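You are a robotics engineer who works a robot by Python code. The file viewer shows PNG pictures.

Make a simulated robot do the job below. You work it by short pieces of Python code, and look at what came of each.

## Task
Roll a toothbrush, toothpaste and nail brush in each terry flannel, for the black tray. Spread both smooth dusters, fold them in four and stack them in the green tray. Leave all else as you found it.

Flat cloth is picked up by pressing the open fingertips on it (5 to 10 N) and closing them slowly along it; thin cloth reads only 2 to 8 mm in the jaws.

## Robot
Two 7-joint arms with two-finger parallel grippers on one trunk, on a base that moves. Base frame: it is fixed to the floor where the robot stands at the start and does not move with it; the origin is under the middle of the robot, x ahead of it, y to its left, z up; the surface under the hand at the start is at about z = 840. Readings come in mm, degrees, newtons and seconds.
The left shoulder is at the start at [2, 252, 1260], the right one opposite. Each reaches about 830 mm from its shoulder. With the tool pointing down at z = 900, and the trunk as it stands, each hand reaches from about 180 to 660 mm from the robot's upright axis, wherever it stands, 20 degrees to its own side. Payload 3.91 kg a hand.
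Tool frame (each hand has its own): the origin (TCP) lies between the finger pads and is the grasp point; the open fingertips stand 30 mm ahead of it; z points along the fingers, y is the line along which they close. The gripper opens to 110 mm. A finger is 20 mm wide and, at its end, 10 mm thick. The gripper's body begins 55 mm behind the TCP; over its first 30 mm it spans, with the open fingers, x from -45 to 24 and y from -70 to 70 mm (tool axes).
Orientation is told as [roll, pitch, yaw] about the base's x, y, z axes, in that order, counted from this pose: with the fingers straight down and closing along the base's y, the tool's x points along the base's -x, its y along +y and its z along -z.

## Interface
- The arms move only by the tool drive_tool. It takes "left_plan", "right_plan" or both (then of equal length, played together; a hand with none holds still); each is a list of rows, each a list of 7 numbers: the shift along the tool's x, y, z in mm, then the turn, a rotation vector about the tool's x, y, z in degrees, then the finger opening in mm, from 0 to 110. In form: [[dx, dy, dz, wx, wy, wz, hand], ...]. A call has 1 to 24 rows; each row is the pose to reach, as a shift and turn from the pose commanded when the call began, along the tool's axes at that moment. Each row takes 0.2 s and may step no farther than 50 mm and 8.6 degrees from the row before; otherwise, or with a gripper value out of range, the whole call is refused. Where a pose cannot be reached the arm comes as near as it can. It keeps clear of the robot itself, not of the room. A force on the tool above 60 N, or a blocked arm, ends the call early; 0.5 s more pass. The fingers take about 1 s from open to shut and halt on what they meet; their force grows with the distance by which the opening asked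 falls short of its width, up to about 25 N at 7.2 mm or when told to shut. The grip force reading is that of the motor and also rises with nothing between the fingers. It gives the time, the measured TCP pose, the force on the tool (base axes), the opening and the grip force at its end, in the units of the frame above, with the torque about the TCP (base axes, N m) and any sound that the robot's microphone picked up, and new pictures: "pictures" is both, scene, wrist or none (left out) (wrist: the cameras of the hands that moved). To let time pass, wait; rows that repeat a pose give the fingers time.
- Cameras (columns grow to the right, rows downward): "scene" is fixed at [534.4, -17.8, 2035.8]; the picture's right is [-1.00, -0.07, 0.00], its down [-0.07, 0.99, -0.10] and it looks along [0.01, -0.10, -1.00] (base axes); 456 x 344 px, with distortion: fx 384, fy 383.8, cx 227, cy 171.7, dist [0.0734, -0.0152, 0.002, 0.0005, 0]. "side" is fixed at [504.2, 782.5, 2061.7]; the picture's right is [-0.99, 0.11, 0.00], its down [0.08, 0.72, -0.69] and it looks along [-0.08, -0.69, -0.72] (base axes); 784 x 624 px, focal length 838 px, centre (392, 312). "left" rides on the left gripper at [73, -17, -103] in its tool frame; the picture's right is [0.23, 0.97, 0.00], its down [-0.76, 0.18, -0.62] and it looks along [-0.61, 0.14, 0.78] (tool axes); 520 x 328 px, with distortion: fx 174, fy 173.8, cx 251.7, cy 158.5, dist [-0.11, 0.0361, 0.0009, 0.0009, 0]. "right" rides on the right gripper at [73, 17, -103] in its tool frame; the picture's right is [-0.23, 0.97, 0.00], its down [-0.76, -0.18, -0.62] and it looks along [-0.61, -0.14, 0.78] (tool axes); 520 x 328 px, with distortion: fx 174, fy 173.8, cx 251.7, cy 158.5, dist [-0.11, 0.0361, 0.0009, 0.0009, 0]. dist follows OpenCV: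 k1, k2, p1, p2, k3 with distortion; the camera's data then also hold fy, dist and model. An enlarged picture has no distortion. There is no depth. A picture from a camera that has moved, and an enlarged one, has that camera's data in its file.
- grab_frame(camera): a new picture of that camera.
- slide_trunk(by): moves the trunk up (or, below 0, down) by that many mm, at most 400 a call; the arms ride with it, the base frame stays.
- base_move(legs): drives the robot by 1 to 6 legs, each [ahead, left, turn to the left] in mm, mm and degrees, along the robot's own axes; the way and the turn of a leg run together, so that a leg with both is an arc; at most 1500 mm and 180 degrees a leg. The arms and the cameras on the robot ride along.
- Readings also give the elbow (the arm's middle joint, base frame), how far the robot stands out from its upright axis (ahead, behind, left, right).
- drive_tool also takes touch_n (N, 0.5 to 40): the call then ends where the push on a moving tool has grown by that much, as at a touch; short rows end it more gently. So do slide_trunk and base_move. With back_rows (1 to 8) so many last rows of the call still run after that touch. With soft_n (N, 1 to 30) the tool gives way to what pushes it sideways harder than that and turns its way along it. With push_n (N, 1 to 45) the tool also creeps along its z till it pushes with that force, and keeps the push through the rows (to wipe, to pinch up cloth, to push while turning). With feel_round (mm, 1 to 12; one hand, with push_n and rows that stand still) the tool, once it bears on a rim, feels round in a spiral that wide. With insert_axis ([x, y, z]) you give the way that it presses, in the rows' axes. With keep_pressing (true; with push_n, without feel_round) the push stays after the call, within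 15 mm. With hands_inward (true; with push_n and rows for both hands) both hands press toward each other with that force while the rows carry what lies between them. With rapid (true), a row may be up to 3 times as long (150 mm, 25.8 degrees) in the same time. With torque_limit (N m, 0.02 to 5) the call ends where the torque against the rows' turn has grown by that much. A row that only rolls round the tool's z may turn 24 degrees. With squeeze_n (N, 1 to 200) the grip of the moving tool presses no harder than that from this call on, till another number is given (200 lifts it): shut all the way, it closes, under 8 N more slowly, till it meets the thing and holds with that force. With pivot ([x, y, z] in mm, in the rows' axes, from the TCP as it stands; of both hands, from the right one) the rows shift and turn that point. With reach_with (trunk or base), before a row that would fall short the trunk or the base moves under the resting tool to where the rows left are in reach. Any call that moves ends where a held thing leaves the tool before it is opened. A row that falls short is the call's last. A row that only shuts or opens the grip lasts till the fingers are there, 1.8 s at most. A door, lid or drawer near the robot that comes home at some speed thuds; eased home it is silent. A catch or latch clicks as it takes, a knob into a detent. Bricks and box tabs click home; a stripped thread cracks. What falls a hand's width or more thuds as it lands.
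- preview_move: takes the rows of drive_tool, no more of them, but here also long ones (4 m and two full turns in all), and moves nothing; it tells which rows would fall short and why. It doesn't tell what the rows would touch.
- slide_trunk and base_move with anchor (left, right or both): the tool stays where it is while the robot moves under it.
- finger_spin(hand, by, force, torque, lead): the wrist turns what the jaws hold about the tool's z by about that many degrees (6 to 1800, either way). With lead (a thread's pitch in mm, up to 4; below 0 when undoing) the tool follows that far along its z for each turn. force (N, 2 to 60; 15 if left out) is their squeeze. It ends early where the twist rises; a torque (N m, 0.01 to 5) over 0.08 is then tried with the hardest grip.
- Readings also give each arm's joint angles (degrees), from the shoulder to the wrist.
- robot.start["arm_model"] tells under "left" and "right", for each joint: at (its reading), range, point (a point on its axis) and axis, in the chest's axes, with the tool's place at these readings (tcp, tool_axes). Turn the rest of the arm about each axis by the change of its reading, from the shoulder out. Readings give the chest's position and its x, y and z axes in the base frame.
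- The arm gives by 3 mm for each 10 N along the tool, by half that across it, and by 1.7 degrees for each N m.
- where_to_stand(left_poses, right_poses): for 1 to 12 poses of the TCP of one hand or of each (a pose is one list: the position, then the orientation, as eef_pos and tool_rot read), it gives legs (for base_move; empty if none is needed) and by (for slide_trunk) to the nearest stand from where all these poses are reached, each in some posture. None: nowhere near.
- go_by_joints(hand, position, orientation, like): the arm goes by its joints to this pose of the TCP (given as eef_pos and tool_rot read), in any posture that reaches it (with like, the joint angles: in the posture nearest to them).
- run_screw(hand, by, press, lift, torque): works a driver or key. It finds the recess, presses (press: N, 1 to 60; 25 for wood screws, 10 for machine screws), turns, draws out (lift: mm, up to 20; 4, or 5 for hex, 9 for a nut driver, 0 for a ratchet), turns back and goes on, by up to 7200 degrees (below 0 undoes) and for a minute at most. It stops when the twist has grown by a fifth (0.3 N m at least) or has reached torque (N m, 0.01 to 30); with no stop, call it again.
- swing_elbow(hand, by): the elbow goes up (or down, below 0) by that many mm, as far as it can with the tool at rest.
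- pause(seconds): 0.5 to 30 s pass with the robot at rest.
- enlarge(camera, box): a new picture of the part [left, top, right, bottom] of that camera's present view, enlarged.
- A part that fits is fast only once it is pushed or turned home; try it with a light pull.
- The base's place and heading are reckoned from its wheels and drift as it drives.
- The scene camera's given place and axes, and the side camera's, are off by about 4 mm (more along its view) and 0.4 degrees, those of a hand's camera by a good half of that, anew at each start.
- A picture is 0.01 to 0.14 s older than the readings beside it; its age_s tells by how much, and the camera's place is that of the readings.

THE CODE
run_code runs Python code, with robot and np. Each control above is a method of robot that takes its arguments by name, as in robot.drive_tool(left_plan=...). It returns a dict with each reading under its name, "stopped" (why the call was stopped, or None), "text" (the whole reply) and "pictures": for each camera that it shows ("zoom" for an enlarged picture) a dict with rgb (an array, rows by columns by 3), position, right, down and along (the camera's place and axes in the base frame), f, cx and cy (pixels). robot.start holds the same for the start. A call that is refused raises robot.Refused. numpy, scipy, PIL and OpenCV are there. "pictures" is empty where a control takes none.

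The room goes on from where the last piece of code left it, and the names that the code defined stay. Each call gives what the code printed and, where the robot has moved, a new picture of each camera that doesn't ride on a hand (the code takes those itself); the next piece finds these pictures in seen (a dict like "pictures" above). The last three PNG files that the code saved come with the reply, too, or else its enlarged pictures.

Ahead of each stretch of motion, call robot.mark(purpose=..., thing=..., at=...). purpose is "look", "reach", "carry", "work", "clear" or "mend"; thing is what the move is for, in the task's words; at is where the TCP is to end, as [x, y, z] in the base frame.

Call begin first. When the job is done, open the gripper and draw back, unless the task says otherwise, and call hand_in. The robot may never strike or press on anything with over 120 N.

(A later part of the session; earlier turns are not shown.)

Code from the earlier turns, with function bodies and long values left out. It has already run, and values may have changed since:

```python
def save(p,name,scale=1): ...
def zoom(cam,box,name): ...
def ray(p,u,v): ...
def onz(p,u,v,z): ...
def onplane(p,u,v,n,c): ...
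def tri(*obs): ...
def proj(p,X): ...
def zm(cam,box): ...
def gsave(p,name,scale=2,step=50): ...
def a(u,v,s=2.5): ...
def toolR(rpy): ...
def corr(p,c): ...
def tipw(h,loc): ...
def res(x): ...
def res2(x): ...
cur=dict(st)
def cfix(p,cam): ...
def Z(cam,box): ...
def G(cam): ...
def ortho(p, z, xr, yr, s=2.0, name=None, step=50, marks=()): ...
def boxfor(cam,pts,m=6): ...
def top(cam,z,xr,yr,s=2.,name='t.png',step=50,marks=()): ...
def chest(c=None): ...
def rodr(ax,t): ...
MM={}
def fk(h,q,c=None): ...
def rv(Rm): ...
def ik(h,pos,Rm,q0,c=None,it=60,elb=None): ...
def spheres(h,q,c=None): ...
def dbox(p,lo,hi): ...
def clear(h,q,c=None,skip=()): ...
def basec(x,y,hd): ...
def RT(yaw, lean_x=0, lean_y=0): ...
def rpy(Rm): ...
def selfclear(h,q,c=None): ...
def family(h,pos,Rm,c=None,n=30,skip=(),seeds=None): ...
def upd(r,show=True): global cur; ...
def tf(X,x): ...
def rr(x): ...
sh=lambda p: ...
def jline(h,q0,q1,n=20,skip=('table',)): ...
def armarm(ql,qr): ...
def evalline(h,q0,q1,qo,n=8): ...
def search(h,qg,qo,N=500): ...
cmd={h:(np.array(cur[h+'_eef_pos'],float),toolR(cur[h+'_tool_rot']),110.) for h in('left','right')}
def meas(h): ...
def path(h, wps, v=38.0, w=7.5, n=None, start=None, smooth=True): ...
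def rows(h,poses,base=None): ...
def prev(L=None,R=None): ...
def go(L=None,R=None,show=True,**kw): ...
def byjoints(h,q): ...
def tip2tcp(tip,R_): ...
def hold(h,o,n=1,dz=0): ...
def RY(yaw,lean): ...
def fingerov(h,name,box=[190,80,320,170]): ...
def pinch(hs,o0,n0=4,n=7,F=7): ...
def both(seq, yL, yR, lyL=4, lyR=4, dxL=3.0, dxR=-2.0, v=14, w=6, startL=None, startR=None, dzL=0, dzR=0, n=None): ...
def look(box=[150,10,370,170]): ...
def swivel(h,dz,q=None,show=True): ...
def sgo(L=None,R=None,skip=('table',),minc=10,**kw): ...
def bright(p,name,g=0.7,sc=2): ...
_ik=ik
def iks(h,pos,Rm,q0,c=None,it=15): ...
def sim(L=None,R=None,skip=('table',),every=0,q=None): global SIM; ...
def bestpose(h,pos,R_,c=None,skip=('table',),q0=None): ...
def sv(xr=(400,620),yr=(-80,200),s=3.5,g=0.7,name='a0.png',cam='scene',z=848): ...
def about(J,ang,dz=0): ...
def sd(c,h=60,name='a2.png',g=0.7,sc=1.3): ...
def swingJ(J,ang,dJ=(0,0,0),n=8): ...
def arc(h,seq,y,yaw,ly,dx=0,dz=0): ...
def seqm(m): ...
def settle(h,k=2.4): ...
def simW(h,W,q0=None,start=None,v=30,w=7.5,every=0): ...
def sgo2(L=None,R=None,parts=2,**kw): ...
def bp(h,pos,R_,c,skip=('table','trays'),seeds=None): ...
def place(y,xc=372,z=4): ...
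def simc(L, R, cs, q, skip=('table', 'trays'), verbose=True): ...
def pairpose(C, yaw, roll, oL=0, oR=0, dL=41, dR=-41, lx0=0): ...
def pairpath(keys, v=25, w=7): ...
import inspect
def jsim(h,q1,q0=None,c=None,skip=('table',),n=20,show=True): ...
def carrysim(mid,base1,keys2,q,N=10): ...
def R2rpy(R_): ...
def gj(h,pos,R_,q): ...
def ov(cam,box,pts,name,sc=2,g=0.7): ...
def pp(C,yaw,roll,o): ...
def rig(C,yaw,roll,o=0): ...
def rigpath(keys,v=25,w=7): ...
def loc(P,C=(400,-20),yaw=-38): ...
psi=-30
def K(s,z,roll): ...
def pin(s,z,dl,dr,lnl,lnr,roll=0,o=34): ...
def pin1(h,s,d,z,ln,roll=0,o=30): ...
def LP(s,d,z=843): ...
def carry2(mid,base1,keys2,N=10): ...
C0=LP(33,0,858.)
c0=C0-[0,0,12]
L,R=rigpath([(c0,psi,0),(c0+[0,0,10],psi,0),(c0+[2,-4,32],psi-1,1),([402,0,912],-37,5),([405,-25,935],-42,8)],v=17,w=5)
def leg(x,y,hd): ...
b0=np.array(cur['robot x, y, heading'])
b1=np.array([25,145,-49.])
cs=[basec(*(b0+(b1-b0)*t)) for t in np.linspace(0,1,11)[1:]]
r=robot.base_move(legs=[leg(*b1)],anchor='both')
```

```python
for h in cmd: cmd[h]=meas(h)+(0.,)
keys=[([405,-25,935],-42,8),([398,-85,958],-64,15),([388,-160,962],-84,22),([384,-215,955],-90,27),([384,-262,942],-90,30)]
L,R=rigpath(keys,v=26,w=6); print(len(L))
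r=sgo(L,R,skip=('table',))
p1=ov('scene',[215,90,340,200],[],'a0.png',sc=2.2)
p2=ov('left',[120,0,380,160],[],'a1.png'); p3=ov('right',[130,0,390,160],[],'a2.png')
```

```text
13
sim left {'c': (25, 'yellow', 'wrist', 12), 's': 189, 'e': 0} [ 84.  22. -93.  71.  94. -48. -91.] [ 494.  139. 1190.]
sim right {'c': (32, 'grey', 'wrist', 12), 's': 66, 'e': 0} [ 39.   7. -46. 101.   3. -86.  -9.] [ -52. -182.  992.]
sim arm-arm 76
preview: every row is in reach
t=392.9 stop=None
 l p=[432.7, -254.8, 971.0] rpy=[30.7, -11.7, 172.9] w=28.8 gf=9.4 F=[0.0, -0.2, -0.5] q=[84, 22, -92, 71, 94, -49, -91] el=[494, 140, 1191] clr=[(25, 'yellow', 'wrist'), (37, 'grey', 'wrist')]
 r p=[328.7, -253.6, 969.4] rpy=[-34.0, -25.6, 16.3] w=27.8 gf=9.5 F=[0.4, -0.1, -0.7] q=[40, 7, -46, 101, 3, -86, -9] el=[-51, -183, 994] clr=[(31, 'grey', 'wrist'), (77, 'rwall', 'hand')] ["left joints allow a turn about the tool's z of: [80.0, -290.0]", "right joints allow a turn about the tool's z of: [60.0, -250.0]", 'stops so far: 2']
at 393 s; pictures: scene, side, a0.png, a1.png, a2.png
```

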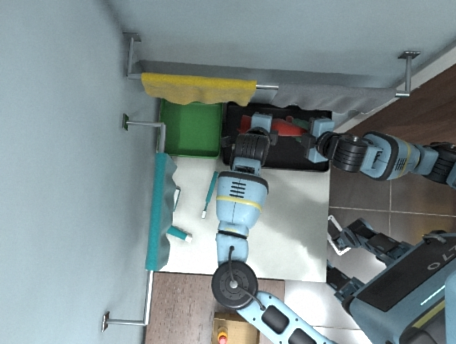

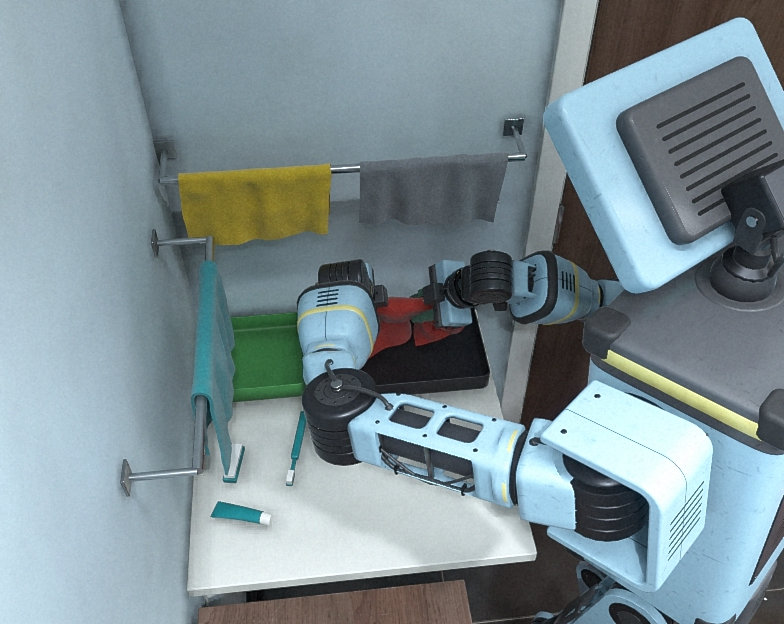

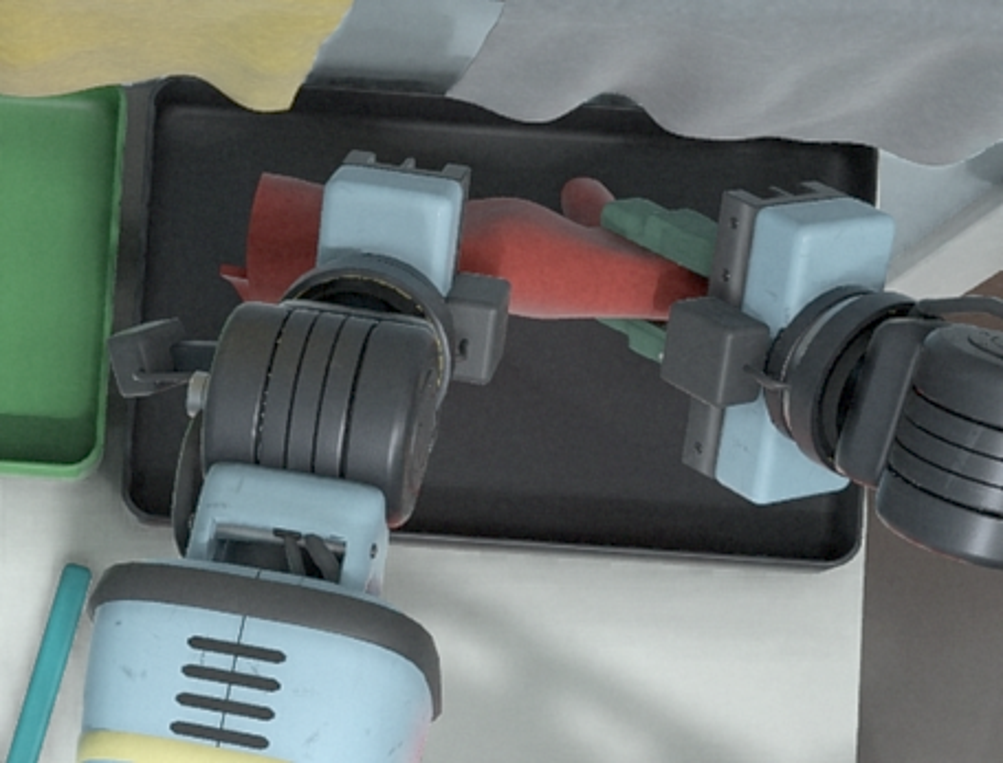

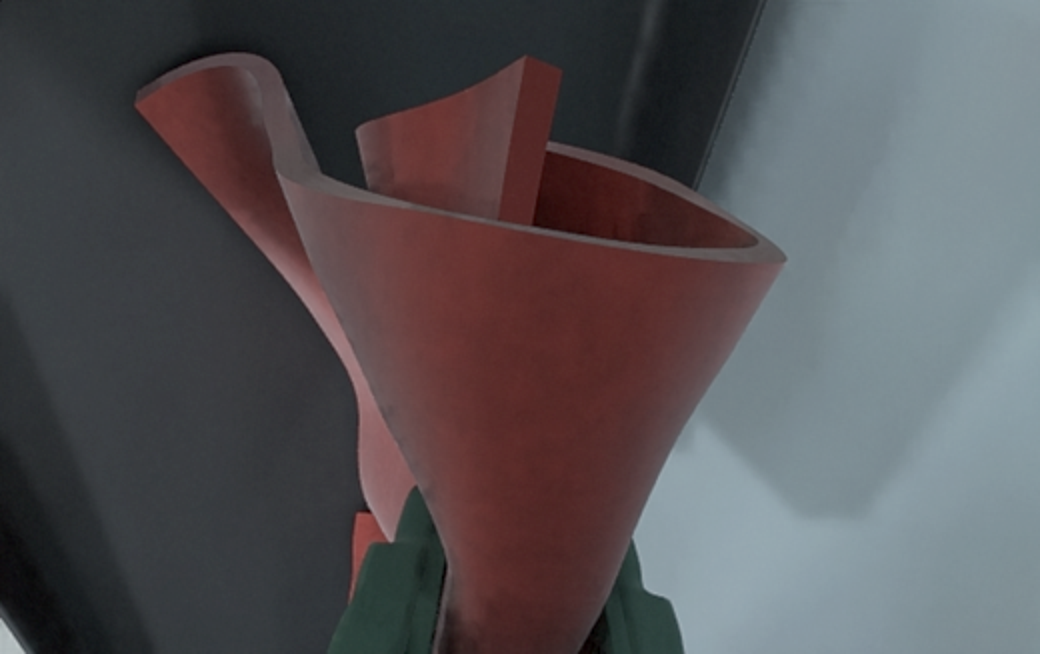

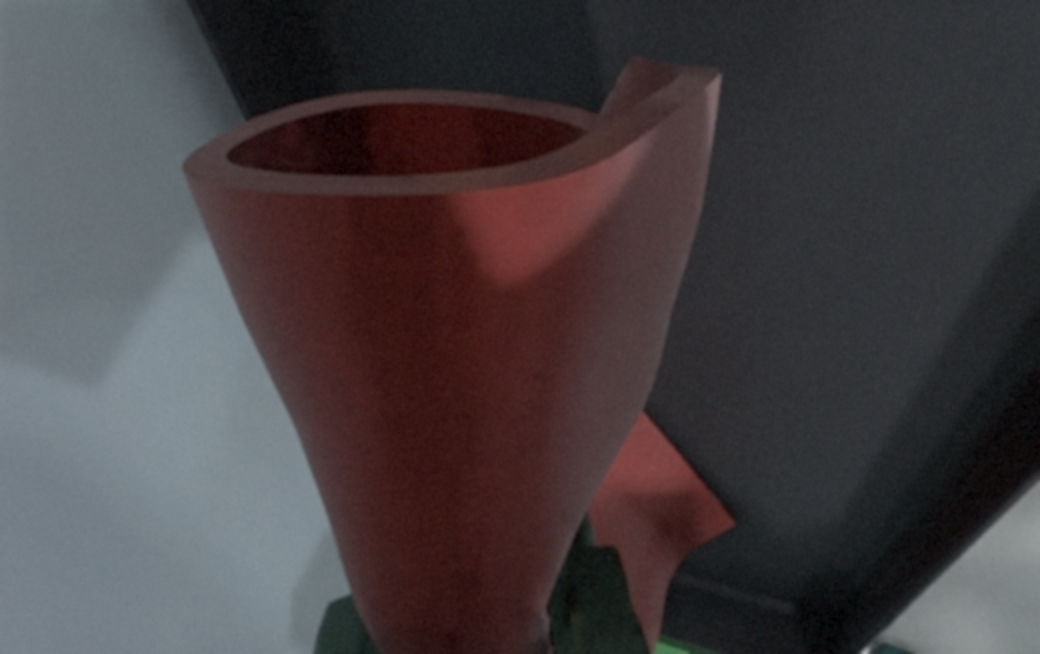

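```python
keys=[([384,-262,942],-90,30),([384,-258,968],-90,31),([384,-246,950],-90,28),([384,-226,920],-90,22),([384,-207,888],-90,12),([384,-200,870],-90,5)]
L,R=rigpath(keys,v=16,w=4.5); print(len(L))
r=sgo(L,R,skip=('table','trays'))
p1=ov('scene',[215,90,340,200],[],'a0.png',sc=2.2)
p2=ov('left',[120,0,380,160],[],'a1.png'); p3=ov('right',[130,0,390,160],[],'a2.png')
```

```text
12
sim left {'c': (24, 'yellow', 'wrist', 11), 's': 173, 'e': 0.2} [ 83.  16. -99.  59.  99. -67. -92.] [ 469.  110. 1176.]
sim right {'c': (30, 'grey', 'wrist', 0), 's': 69, 'e': 0.2} [ 32.   4. -39.  96.  19. -82.  -7.] [ -59. -144.  970.]
sim arm-arm 76
preview: every row is in reach
t=395.8 stop=None
 l p=[433.2, -200.0, 900.1] rpy=[5.5, -13.9, 178.6] w=28.8 gf=9.5 F=[-1.0, 0.1, 0.3] q=[82, 16, -98, 59, 98, -68, -91] el=[471, 111, 1176] clr=[(24, 'yellow', 'wrist'), (40, 'grey', 'wrist')]
 r p=[328.4, -197.7, 900.4] rpy=[-5.7, -30.3, 2.7] w=28.0 gf=9.5 F=[0.4, -0.2, -0.4] q=[32, 4, -39, 96, 18, -82, -7] el=[-59, -144, 969] clr=[(49, 'grey', 'wrist'), (54, 'trays', 'hand')] ["left joints allow a turn about the tool's z of: [80.0, -270.0]", "right joints allow a turn about the tool's z of: [40.0, -260.0]", 'stops so far: 2']
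at 396 s; pictures: scene, side, a0.png, a1.png, a2.png
```

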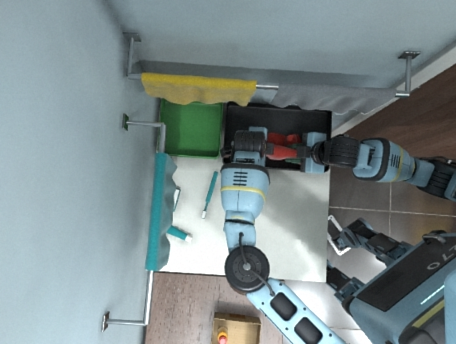

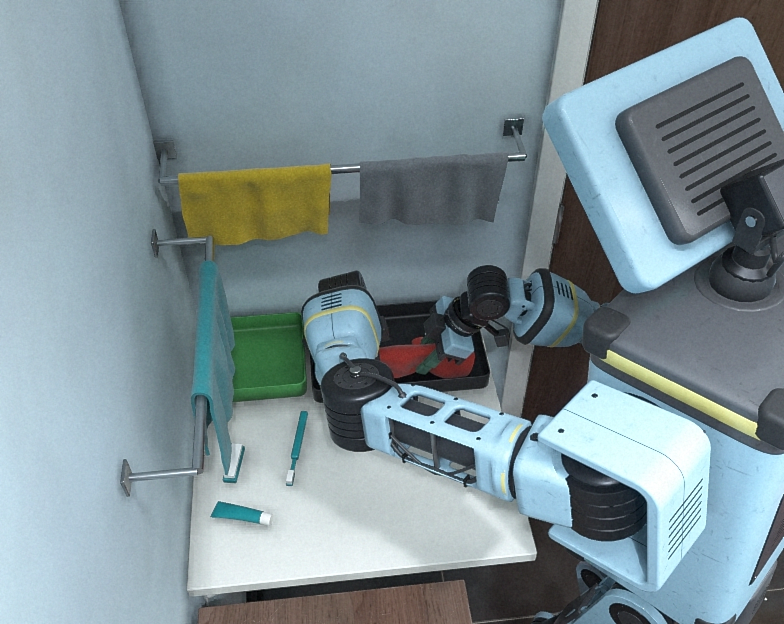

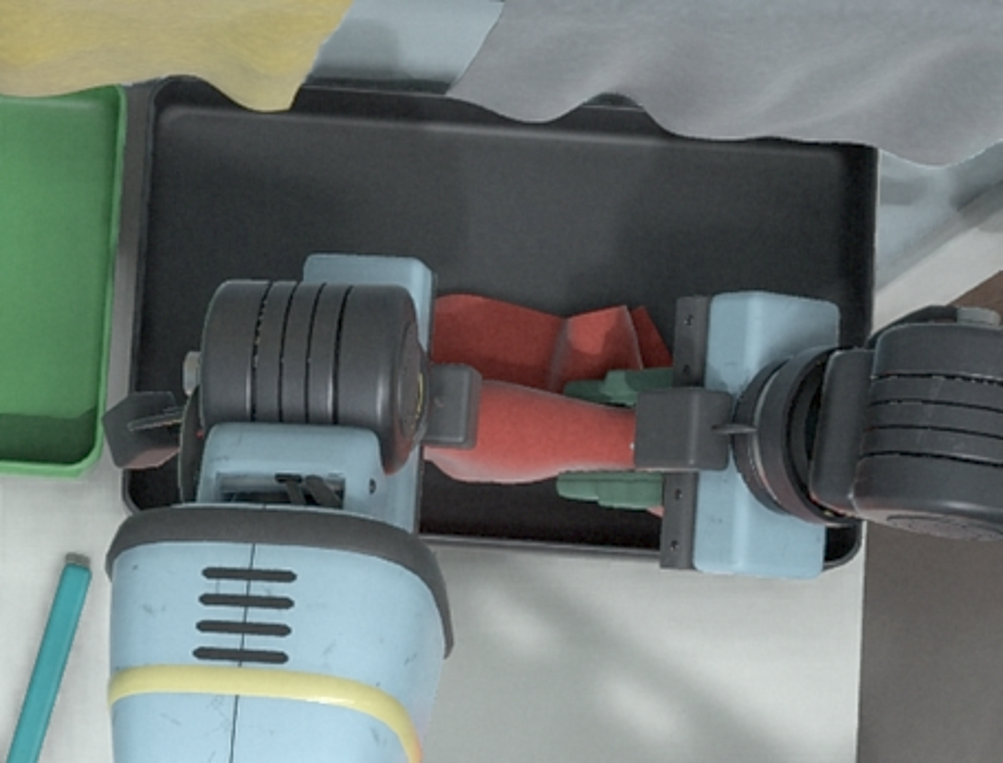

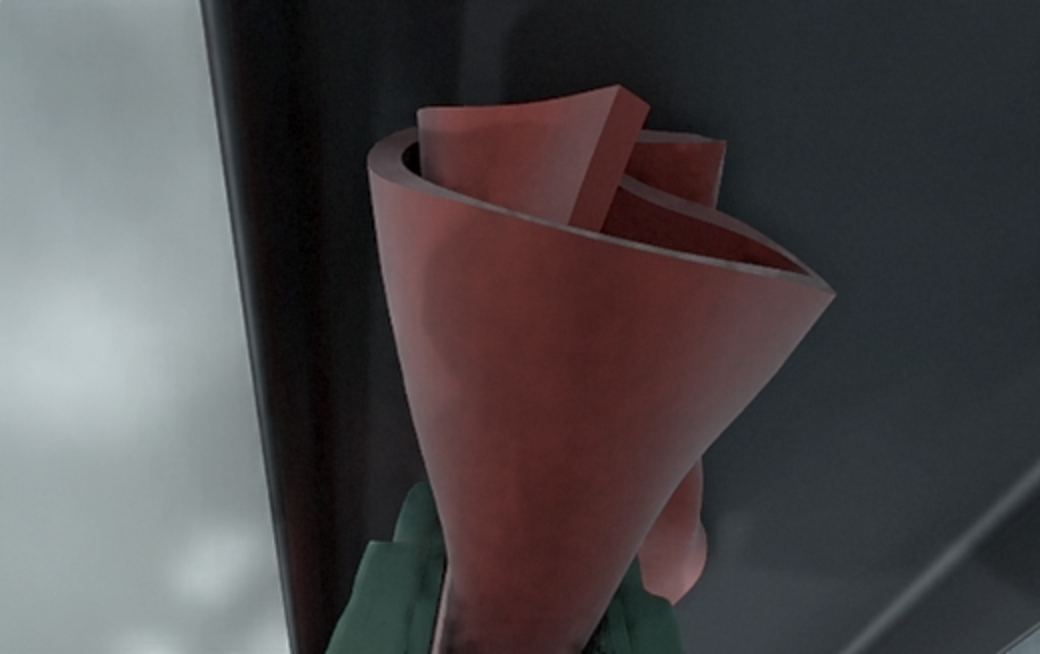

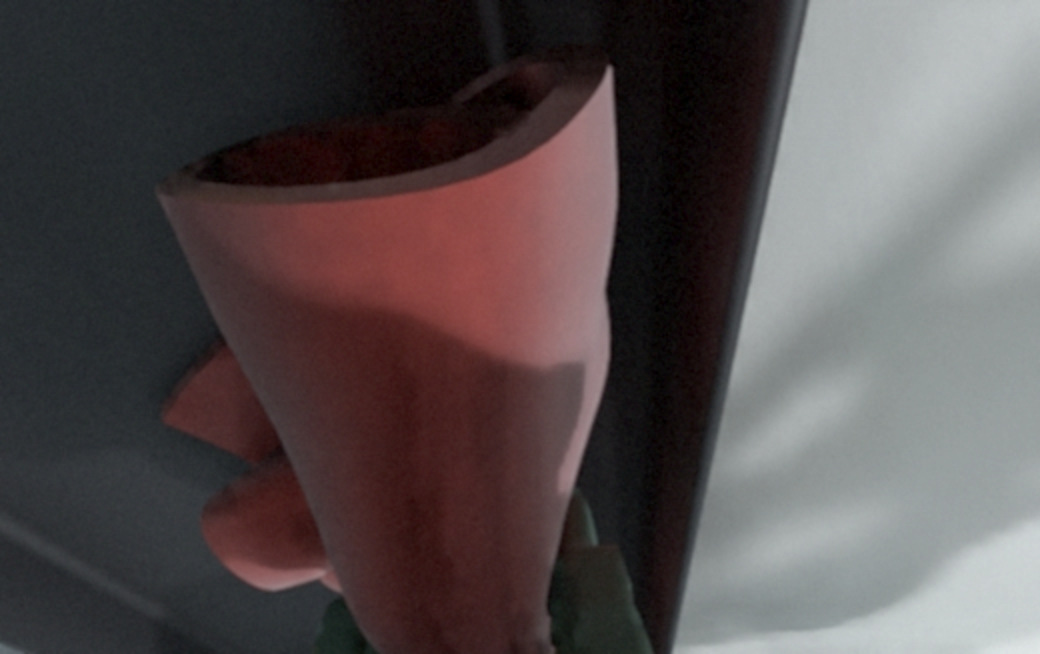

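```python
L,R=rigpath([([384,-200,870],-90,5),([384,-207,861],-90,2),([384,-209,850],-90,0)],v=6,w=3); print(len(L))
r=sgo(L,R,skip=('table','trays'),touch_n=4)
p1=ov('scene',[215,90,340,200],[],'a0.png',sc=2.2)
p2=ov('left',[120,0,380,160],[],'a1.png'); p3=ov('right',[130,0,390,160],[],'a2.png')
```

```text
4
sim left {'c': (18, 'yellow', 'wrist', 1), 's': 153, 'e': 0.3} [ 80.   8. -98.  44. 100. -72. -97.] [ 436.   79. 1163.]
sim right {'c': (47, 'grey', 'wrist', 1), 's': 69, 'e': 0.2} [ 32.   4. -37.  91.  24. -79. -10.] [ -61. -146.  969.]
sim arm-arm 76
preview: every row is in reach
t=397.6 stop=stopped in row 4 (left hand): the force on the tool changed by as much as was asked; the commanded pose now lies on the row's line, as far along as the tool got
 l p=[432.6, -210.1, 883.4] rpy=[0.4, -14.0, 179.9] w=28.8 gf=9.3 F=[-0.6, 0.0, 2.3] q=[81, 8, -98, 46, 100, -73, -96] el=[440, 81, 1165] clr=[(18, 'yellow', 'wrist'), (35, 'grey', 'wrist')]
 r p=[328.5, -208.4, 882.1] rpy=[-0.5, -30.2, 0.3] w=27.8 gf=9.1 F=[0.8, 0.0, 1.5] q=[32, 4, -37, 92, 24, -80, -10] el=[-60, -146, 970] clr=[(37, 'trays', 'hand'), (50, 'grey', 'wrist')] ["left joints allow a turn about the tool's z of: [70.0, -270.0]", "right joints allow a turn about the tool's z of: [50.0, -260.0]", 'stops so far: 2', "stopped in row 4 (left hand): the force on the tool changed by as much as was asked; the commanded pose now lies on the row's line, as far along as the tool got"]
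at 398 s; pictures: scene, side, a0.png, a1.png, a2.png
```

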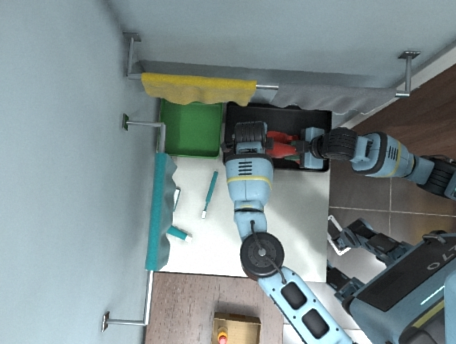

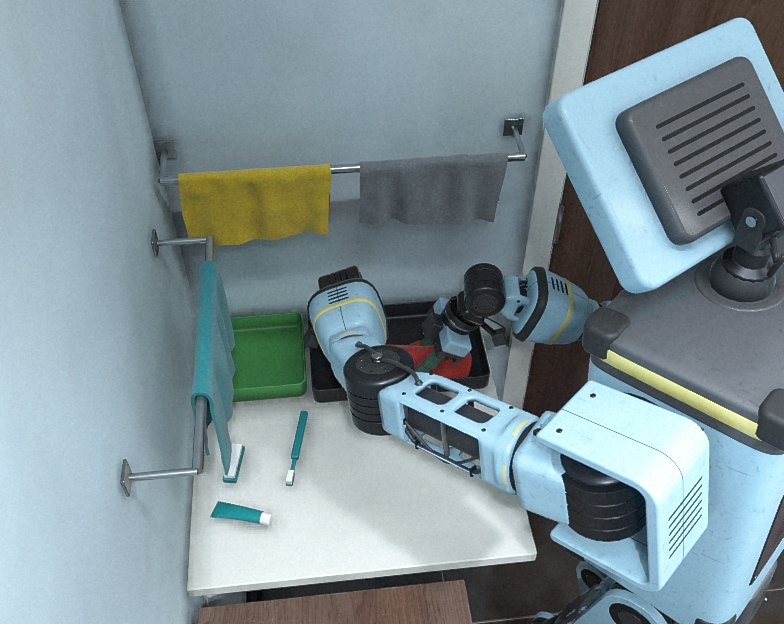

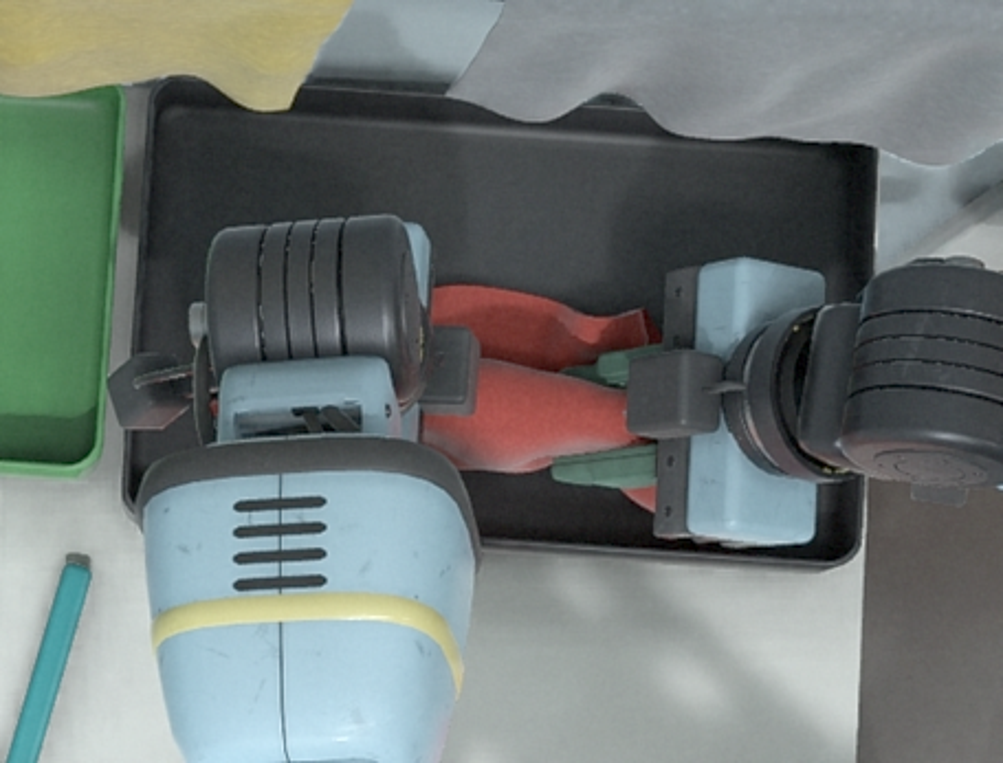

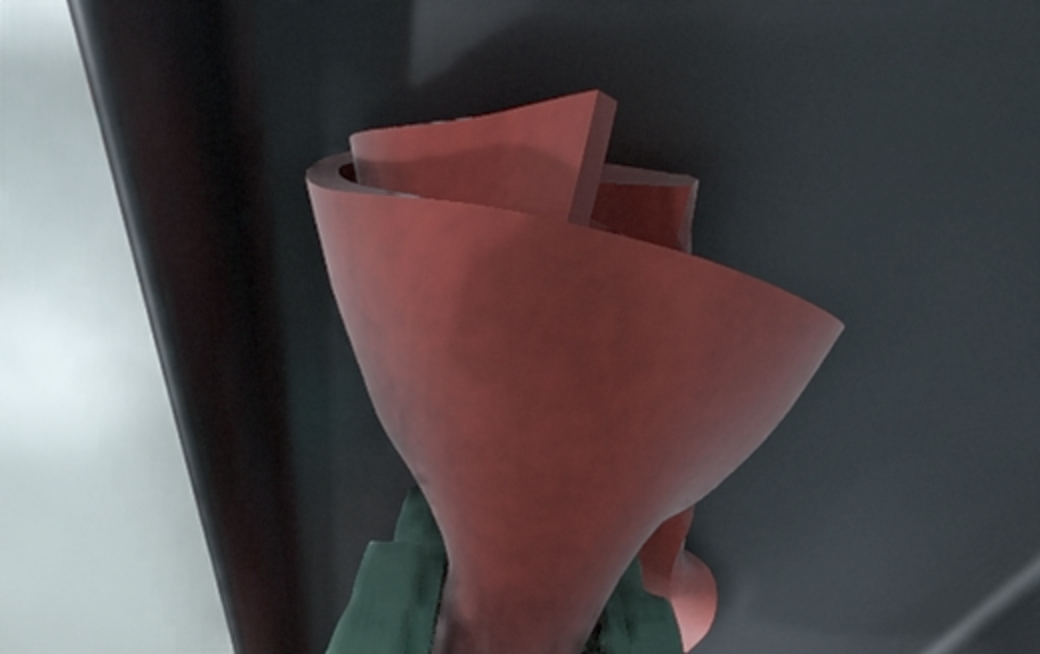

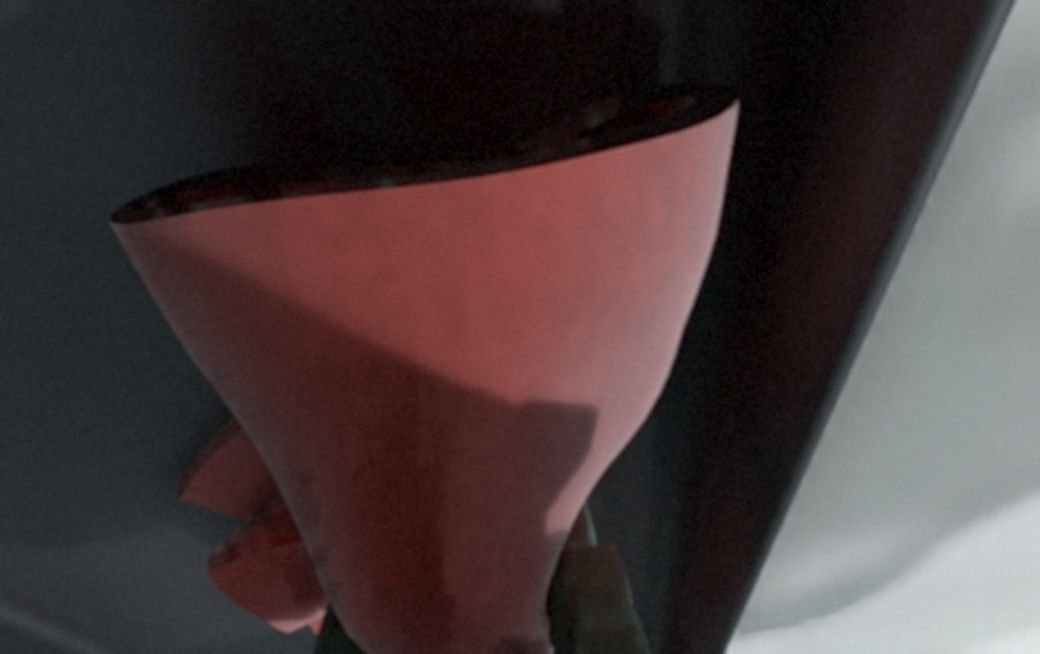

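```python
def rigo(C,yaw,roll,o): return rig(C,yaw,roll,o)
print([ (rig([384,-209,853],-90,0)[i][0]-cmd[h][0]).round(1) for i,h in enumerate(('left','right'))])
seq=[rig([384,-211,855],-90,0,36),rig([384,-217,856],-90,2,48),rig([384,-221,864],-90,6,58),rig([384,-221,884],-90,11,60),rig([384,-214,908],-90,16,60),rig([384,-190,925],-90,18,60)]
robot.mark(purpose='clear',thing='red flannel roll',at=[float(v) for v in seq[-1][0][0]])
r=sgo([s[0] for s in seq],[s[1] for s in seq],skip=('table','trays'))
p1=ov('scene',[215,90,340,200],[],'a0.png',sc=2.2)
p2=ov('left',[120,0,380,160],[],'a1.png'); p3=ov('right',[130,0,390,160],[],'a2.png')
```

```text
[array([-0.3,  0.1, -2.1]), array([-0.5,  0.4, -1.6])]
sim left {'c': (16, 'yellow', 'wrist', 0), 's': 153, 'e': 0.1} [ 86.  28. -96.  80.  94. -58. -85.] [ 513.  170. 1198.]
sim right {'c': (41, 'grey', 'wrist', 3), 's': 69, 'e': 0.1} [ 35.   3. -46. 104.   7. -91.  -4.] [ -46. -148.  976.]
sim arm-arm 76
preview: every row is in reach
t=399.5 stop=None
 l p=[432.4, -184.8, 953.3] rpy=[19.0, -13.0, 175.6] w=60.8 gf=0.0 F=[0.0, -0.4, 0.4] q=[85, 29, -95, 81, 93, -57, -84] el=[514, 173, 1197] clr=[(61, 'yellow', 'wrist'), (72, 'grey', 'wrist')]
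 r p=[328.5, -183.3, 951.7] rpy=[-20.9, -28.0, 10.3] w=60.8 gf=0.1 F=[-0.3, 0.3, 0.2] q=[35, 2, -46, 104, 6, -91, -4] el=[-44, -148, 977] clr=[(69, 'grey', 'wrist'), (100, 'trays', 'hand')] ["left joints allow a turn about the tool's z of: [80.0, -260.0]", "right joints allow a turn about the tool's z of: [40.0, -260.0]", 'stops so far: 2']
at 400 s; pictures: scene, side, a0.png, a1.png, a2.png
```

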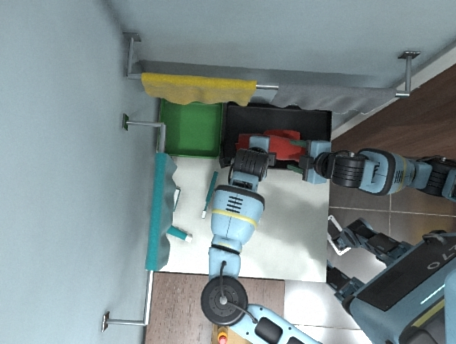

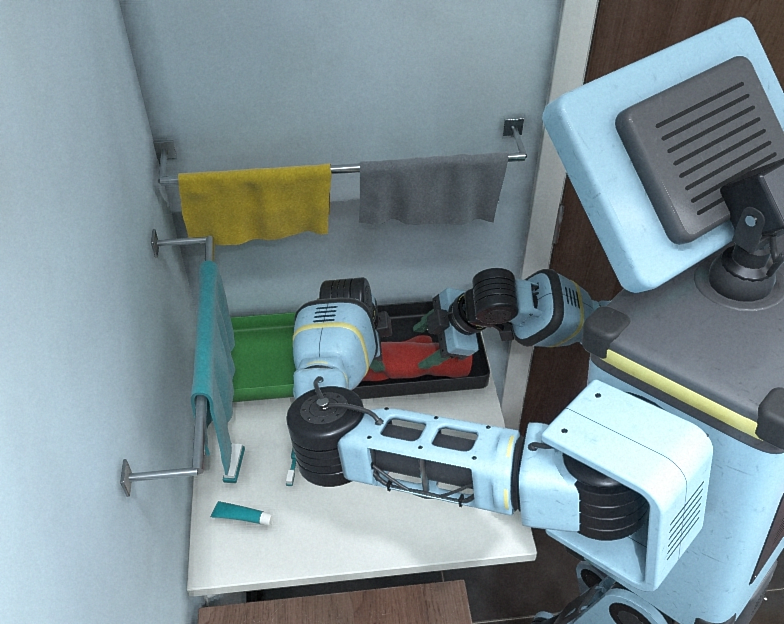

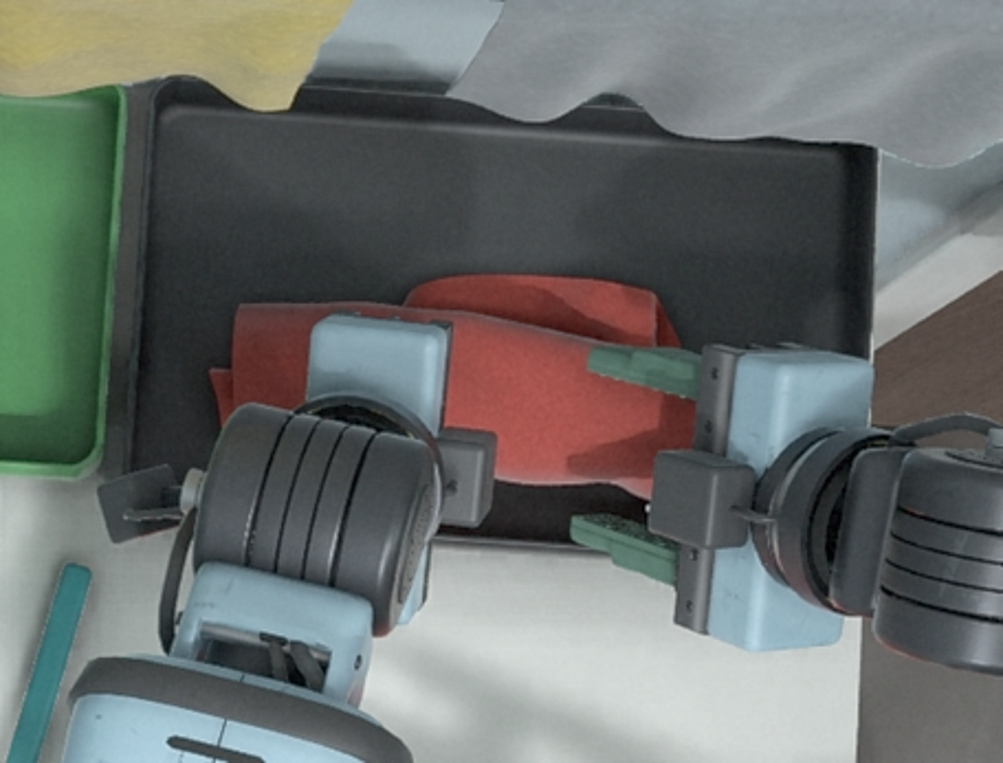

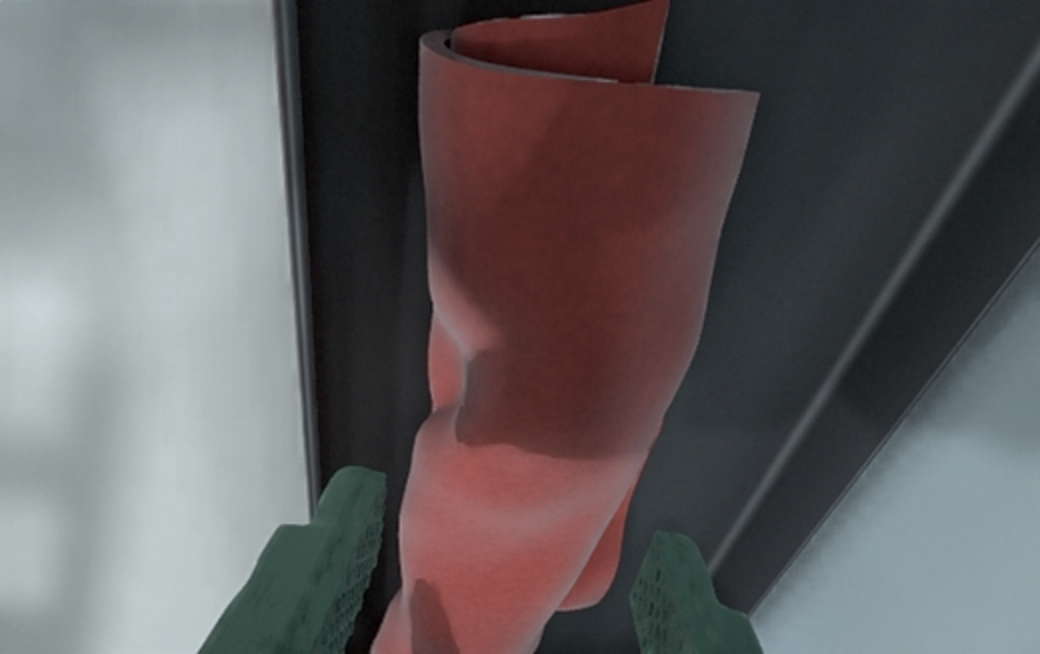

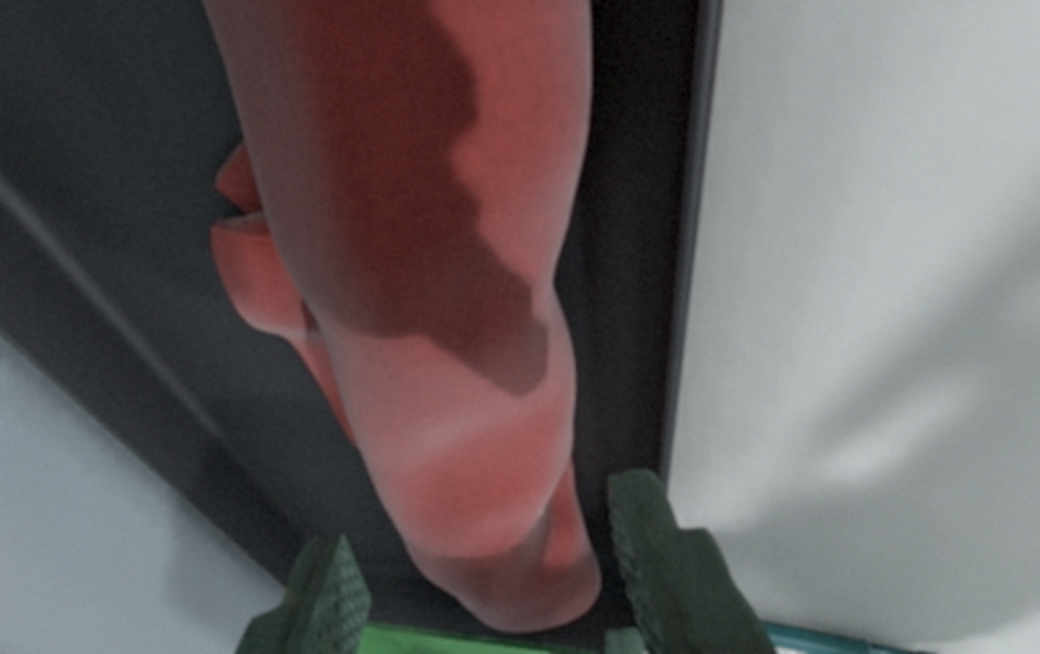

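```python
P,_,_=fk('right',cur['right_joint angles']); print('links',np.linalg.norm(P[3]-P[1]).round(),np.linalg.norm(P[5]-P[3]).round(),np.linalg.norm(P[7]-P[5]).round(),P[1].round(),cur['stands out'],cur['trunk travel left (down, up)'])
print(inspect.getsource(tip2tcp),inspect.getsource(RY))
ps=ov('side',[170,230,290,500],[],'a0.png',sc=1.4)
p1=ov('scene',[135,140,225,285],[],'a1.png',sc=2.4)
print(ps['rgb'].shape,p1['rgb'].shape)
```

```text
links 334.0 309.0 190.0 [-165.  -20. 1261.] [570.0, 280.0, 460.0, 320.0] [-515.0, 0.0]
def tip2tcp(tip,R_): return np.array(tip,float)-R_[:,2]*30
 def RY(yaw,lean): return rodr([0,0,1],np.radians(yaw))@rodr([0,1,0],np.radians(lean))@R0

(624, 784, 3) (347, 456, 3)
at 400 s; pictures: a0.png, a1.png
```

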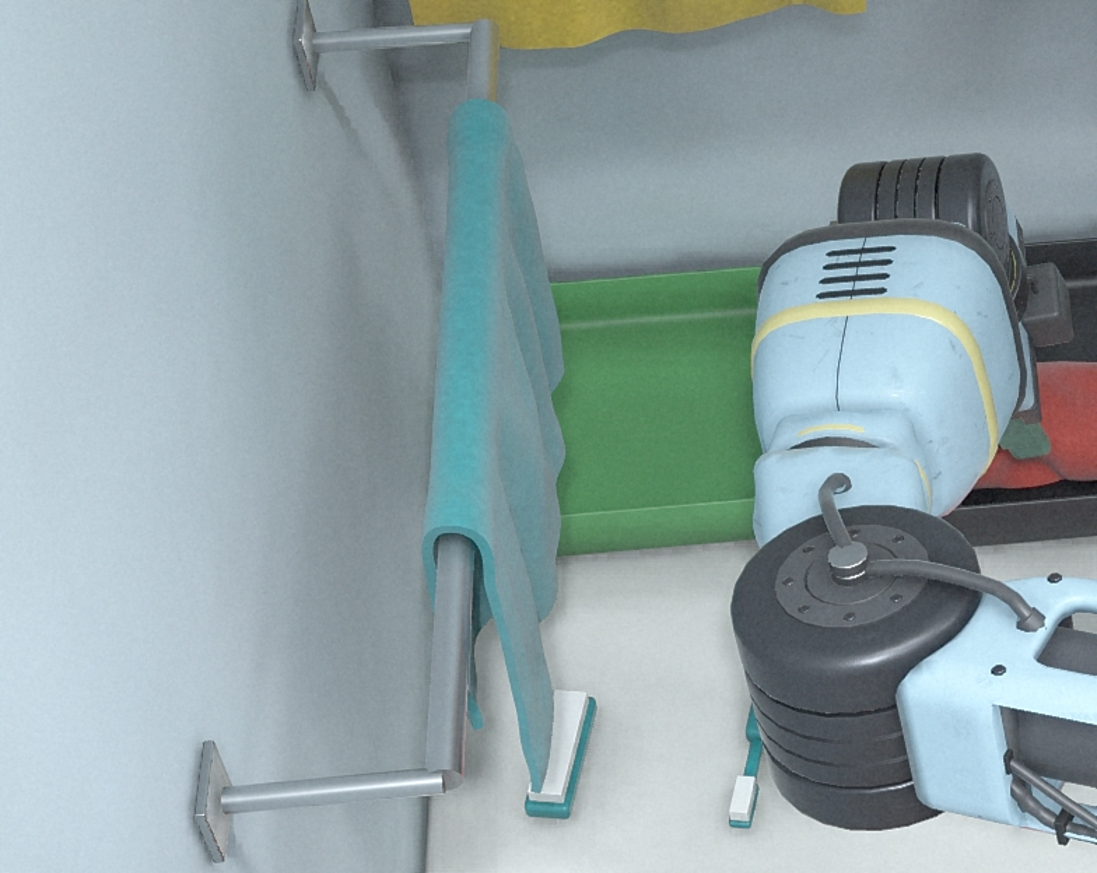

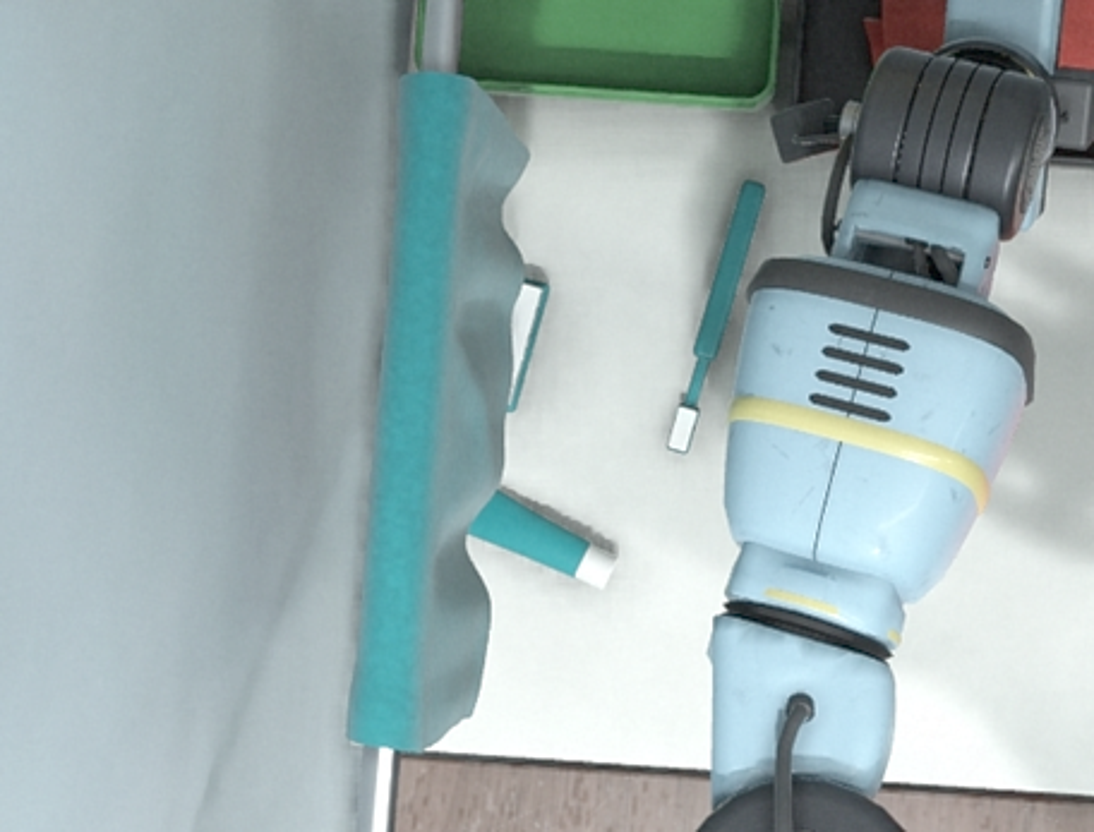

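```python
for uv in((438,742),(472,715),(483,670),(490,610),(467,540),(503,470),(524,270),(503,212),(529,155),(505,115),(478,80)): print(uv,onz(p1,*a(*uv,2.4),1057).round(0))
print(tri((p1,*a(438,742,2.4)),(ps,*a(538,793,1.4))))
for nm,uv,z in(('cap',(598,568),850),('tube',(487,515),847),('tb head',(679,450),850),('tb end',(755,183),846),('tb neck',(703,357),846)): print(nm,onz(p1,*a(*uv,2.4),z).round(0))
def bp2(h,pos,R_,c,skip=('table',),seeds=None):
    m=MM[h]; soft=m[4].copy(); soft[:,0]+=9.5; soft[:,1]-=9.5; MM[h]=m[:4]+(soft,); out=[]
    try:
        for s in seeds or ([[30,15,-30,100,30,-100],[10,10,-5,110,15,-60],[55,20,-55,70,45,-90]] if h=='right' else [[80,15,-95,70,70,-70],[55,10,-60,60,50,-85]]):
            for j7 in(-60,60):
                q,e,er=_ik(h,np.array(pos,float),R_,s+[j7],c,it=25)
                if e+er<1.5:
                    cl=clear(h,q,c,skip)[0]; sc=selfclear(h,q,c); out.append((min(cl[0],sc),cl[1:],q.round(0).astype(int).tolist())); break
    finally: MM[h]=m
    return max(out,key=lambda o:o[0]) if out else None
def TP(tip,R_,o=0): return (tip2tcp(tip,R_),R_,o)
poses={'Lnear':('left',TP([246,85,845],RT(-90,0,12))),'Rnear':('right',TP([246,-45,845],RT(90,0,-22))),
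'Llay':('left',TP([235,125,848],RT(-90,-5,10))),'Rlay':('right',TP([235,-85,848],RT(90,-5,-15))),
'Lpaste':('left',TP([655,65,845],RT(-20,-20,15))),'Rnail':('right',TP([684,-38,845],RT(-10,-28,0))),'Lnail':('left',TP([684,-38,845],RT(-100,-8,35))),
'Rtb':('right',TP([575,-75,842],RT(80,-8,-15))),'Rover':('right',TP([570,-45,860],RT(90,0,-20))),'Lover':('left',TP([570,85,860],RT(-90,0,15)))}
for b in((40,140,-12),(50,100,-15),(60,60,-15),(55,90,-25)):
    c=basec(*b); print(b,'cab',np.hypot(325-b[0],188-b[1]).round())
    for k,(h,p) in poses.items(): print('   ',k,bp2(h,p[0],p[1],c,skip=('table','teal')))
```

```text
(438, 742) [ 676.  137. 1057.]
(472, 715) [ 662.  125. 1057.]
(483, 670) [ 659.  106. 1057.]
(490, 610) [ 658.   80. 1057.]
(467, 540) [ 671.   50. 1057.]
(503, 470) [ 657.   19. 1057.]
(524, 270) [ 655.  -69. 1057.]
(503, 212) [ 667.  -94. 1057.]
(529, 155) [ 657. -120. 1057.]
(505, 115) [ 669. -137. 1057.]
(478, 80) [ 683. -152. 1057.]
(array([ 666.4,  134.1, 1076.3]), [6.3, 6.3])
cap [630.  75. 850.]
tube [691.  51. 847.]
tb head [592.  10. 850.]
tb end [ 562. -135.  846.]
tb neck [583. -40. 846.]
(40, 140, -12) cab 289.0
    Lnear (73, ('box', 'up'), [61, 20, -98, 123, 45, -81, 27])
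    Rnear (22, ('rwall', 'up'), [8, 32, -30, 128, 49, -97, -53])
    Llay (37, ('box', 'up'), [60, 23, -102, 131, 38, -87, 31])
    Rlay None
    Lpaste (80, ('bwall', 'hand'), [70, 10, -80, 54, 57, -55, 37])
    Rnail (73, ('bwall', 'hand'), [64, -11, -31, 27, 14, -55, 24])
    Lnail None
    Rtb (52, ('trays', 'hand'), [53, 3, -27, 55, 35, -86, -73])
    Rover (64, ('trays', 'hand'), [59, 0, -28, 45, 42, -91, -82])
    Lover (97, ('brail', 'wrist'), [74, 17, -85, 66, 78, -67, -31])
(50, 100, -15) cab 289.0
    Lnear (51, ('box', 'up'), [59, 28, -100, 131, 41, -82, 30])
    Rnear (9, ('rwall', 'up'), [12, 27, -39, 128, 45, -98, -50])
    Llay None
    Rlay None
    Lpaste (80, ('bwall', 'hand'), [68, 23, -79, 70, 54, -57, 42])
    Rnail None
    Lnail None
    Rtb (52, ('trays', 'hand'), [51, -6, -24, 54, 27, -87, -73])
    Rover (55, ('grey', 'up'), [58, -8, -26, 43, 35, -90, -81])
    Lover (97, ('brail', 'wrist'), [73, 29, -85, 79, 78, -66, -26])
(60, 60, -15) cab 294.0
    Lnear None
    Rnear (6, ('rwall', 'up'), [10, 21, -42, 128, 38, -101, -48])
    Llay None
    Rlay None
    Lpaste (80, ('bwall', 'hand'), [66, 30, -78, 77, 54, -58, 43])
    Rnail None
    Lnail (20, ('bwall', 'hand'), [60, 6, -42, 40, 64, -60, -77])
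    Rtb (46, ('grey', 'up'), [49, -9, -25, 57, 23, -88, -70])
    Rover (37, ('grey', 'up'), [55, -11, -26, 47, 32, -91, -77])
    Lover (97, ('brail', 'wrist'), [72, 36, -86, 86, 78, -65, -26])
(55, 90, -25) cab 287.0
    Lnear None
    Rnear (38, ('rwall', 'up'), [18, 20, -45, 122, 44, -102, -55])
    Llay None
    Rlay (12, ('rwall', 'up'), [17, 26, -45, 128, 38, -101, -55])
    Lpaste (80, ('bwall', 'hand'), [63, 40, -76, 85, 50, -59, 52])
    Rnail None
    Lnail (20, ('bwall', 'hand'), [54, 18, -40, 54, 62, -60, -65])
    Rtb (33, ('grey', 'up'), [67, -11, -59, 32, 58, -72, -71])
    Rover None
    Lover (94, ('brail', 'fore'), [71, 46, -85, 93, 76, -63, -18])
at 400 s; pictures: none, as the robot has not moved
```

```python
print('top L',tri((p1,*a(385,746,2.4)),(ps,*a(457,530,1.4))))
print('top R',tri((p1,*a(432,72,2.4)),(ps,*a(478,99,1.4))))
ps2=ov('side',[195,330,255,490],[],'a0.png',sc=1.5)
p4=ov('scene',[145,235,195,280],[],'a1.png',sc=2)
p5=ov('scene',[150,145,200,190],[],'a2.png',sc=2)
for h in('left','right'):
    p=G(h); print(h,proj(p,[[660,125,1057],[660,-120,1057]]).round())
```

```text
top L (array([ 669.2,  112.6, 1229.7]), [0.4, 0.4])
top R (array([ 671.7, -129.7, 1232.4]), [0.8, 0.8])
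left [[419. 183.]
 [233. 229.]]
right [[422. 282.]
 [298. 254.]]
at 400 s; pictures: a0.png, a1.png, a2.png
```

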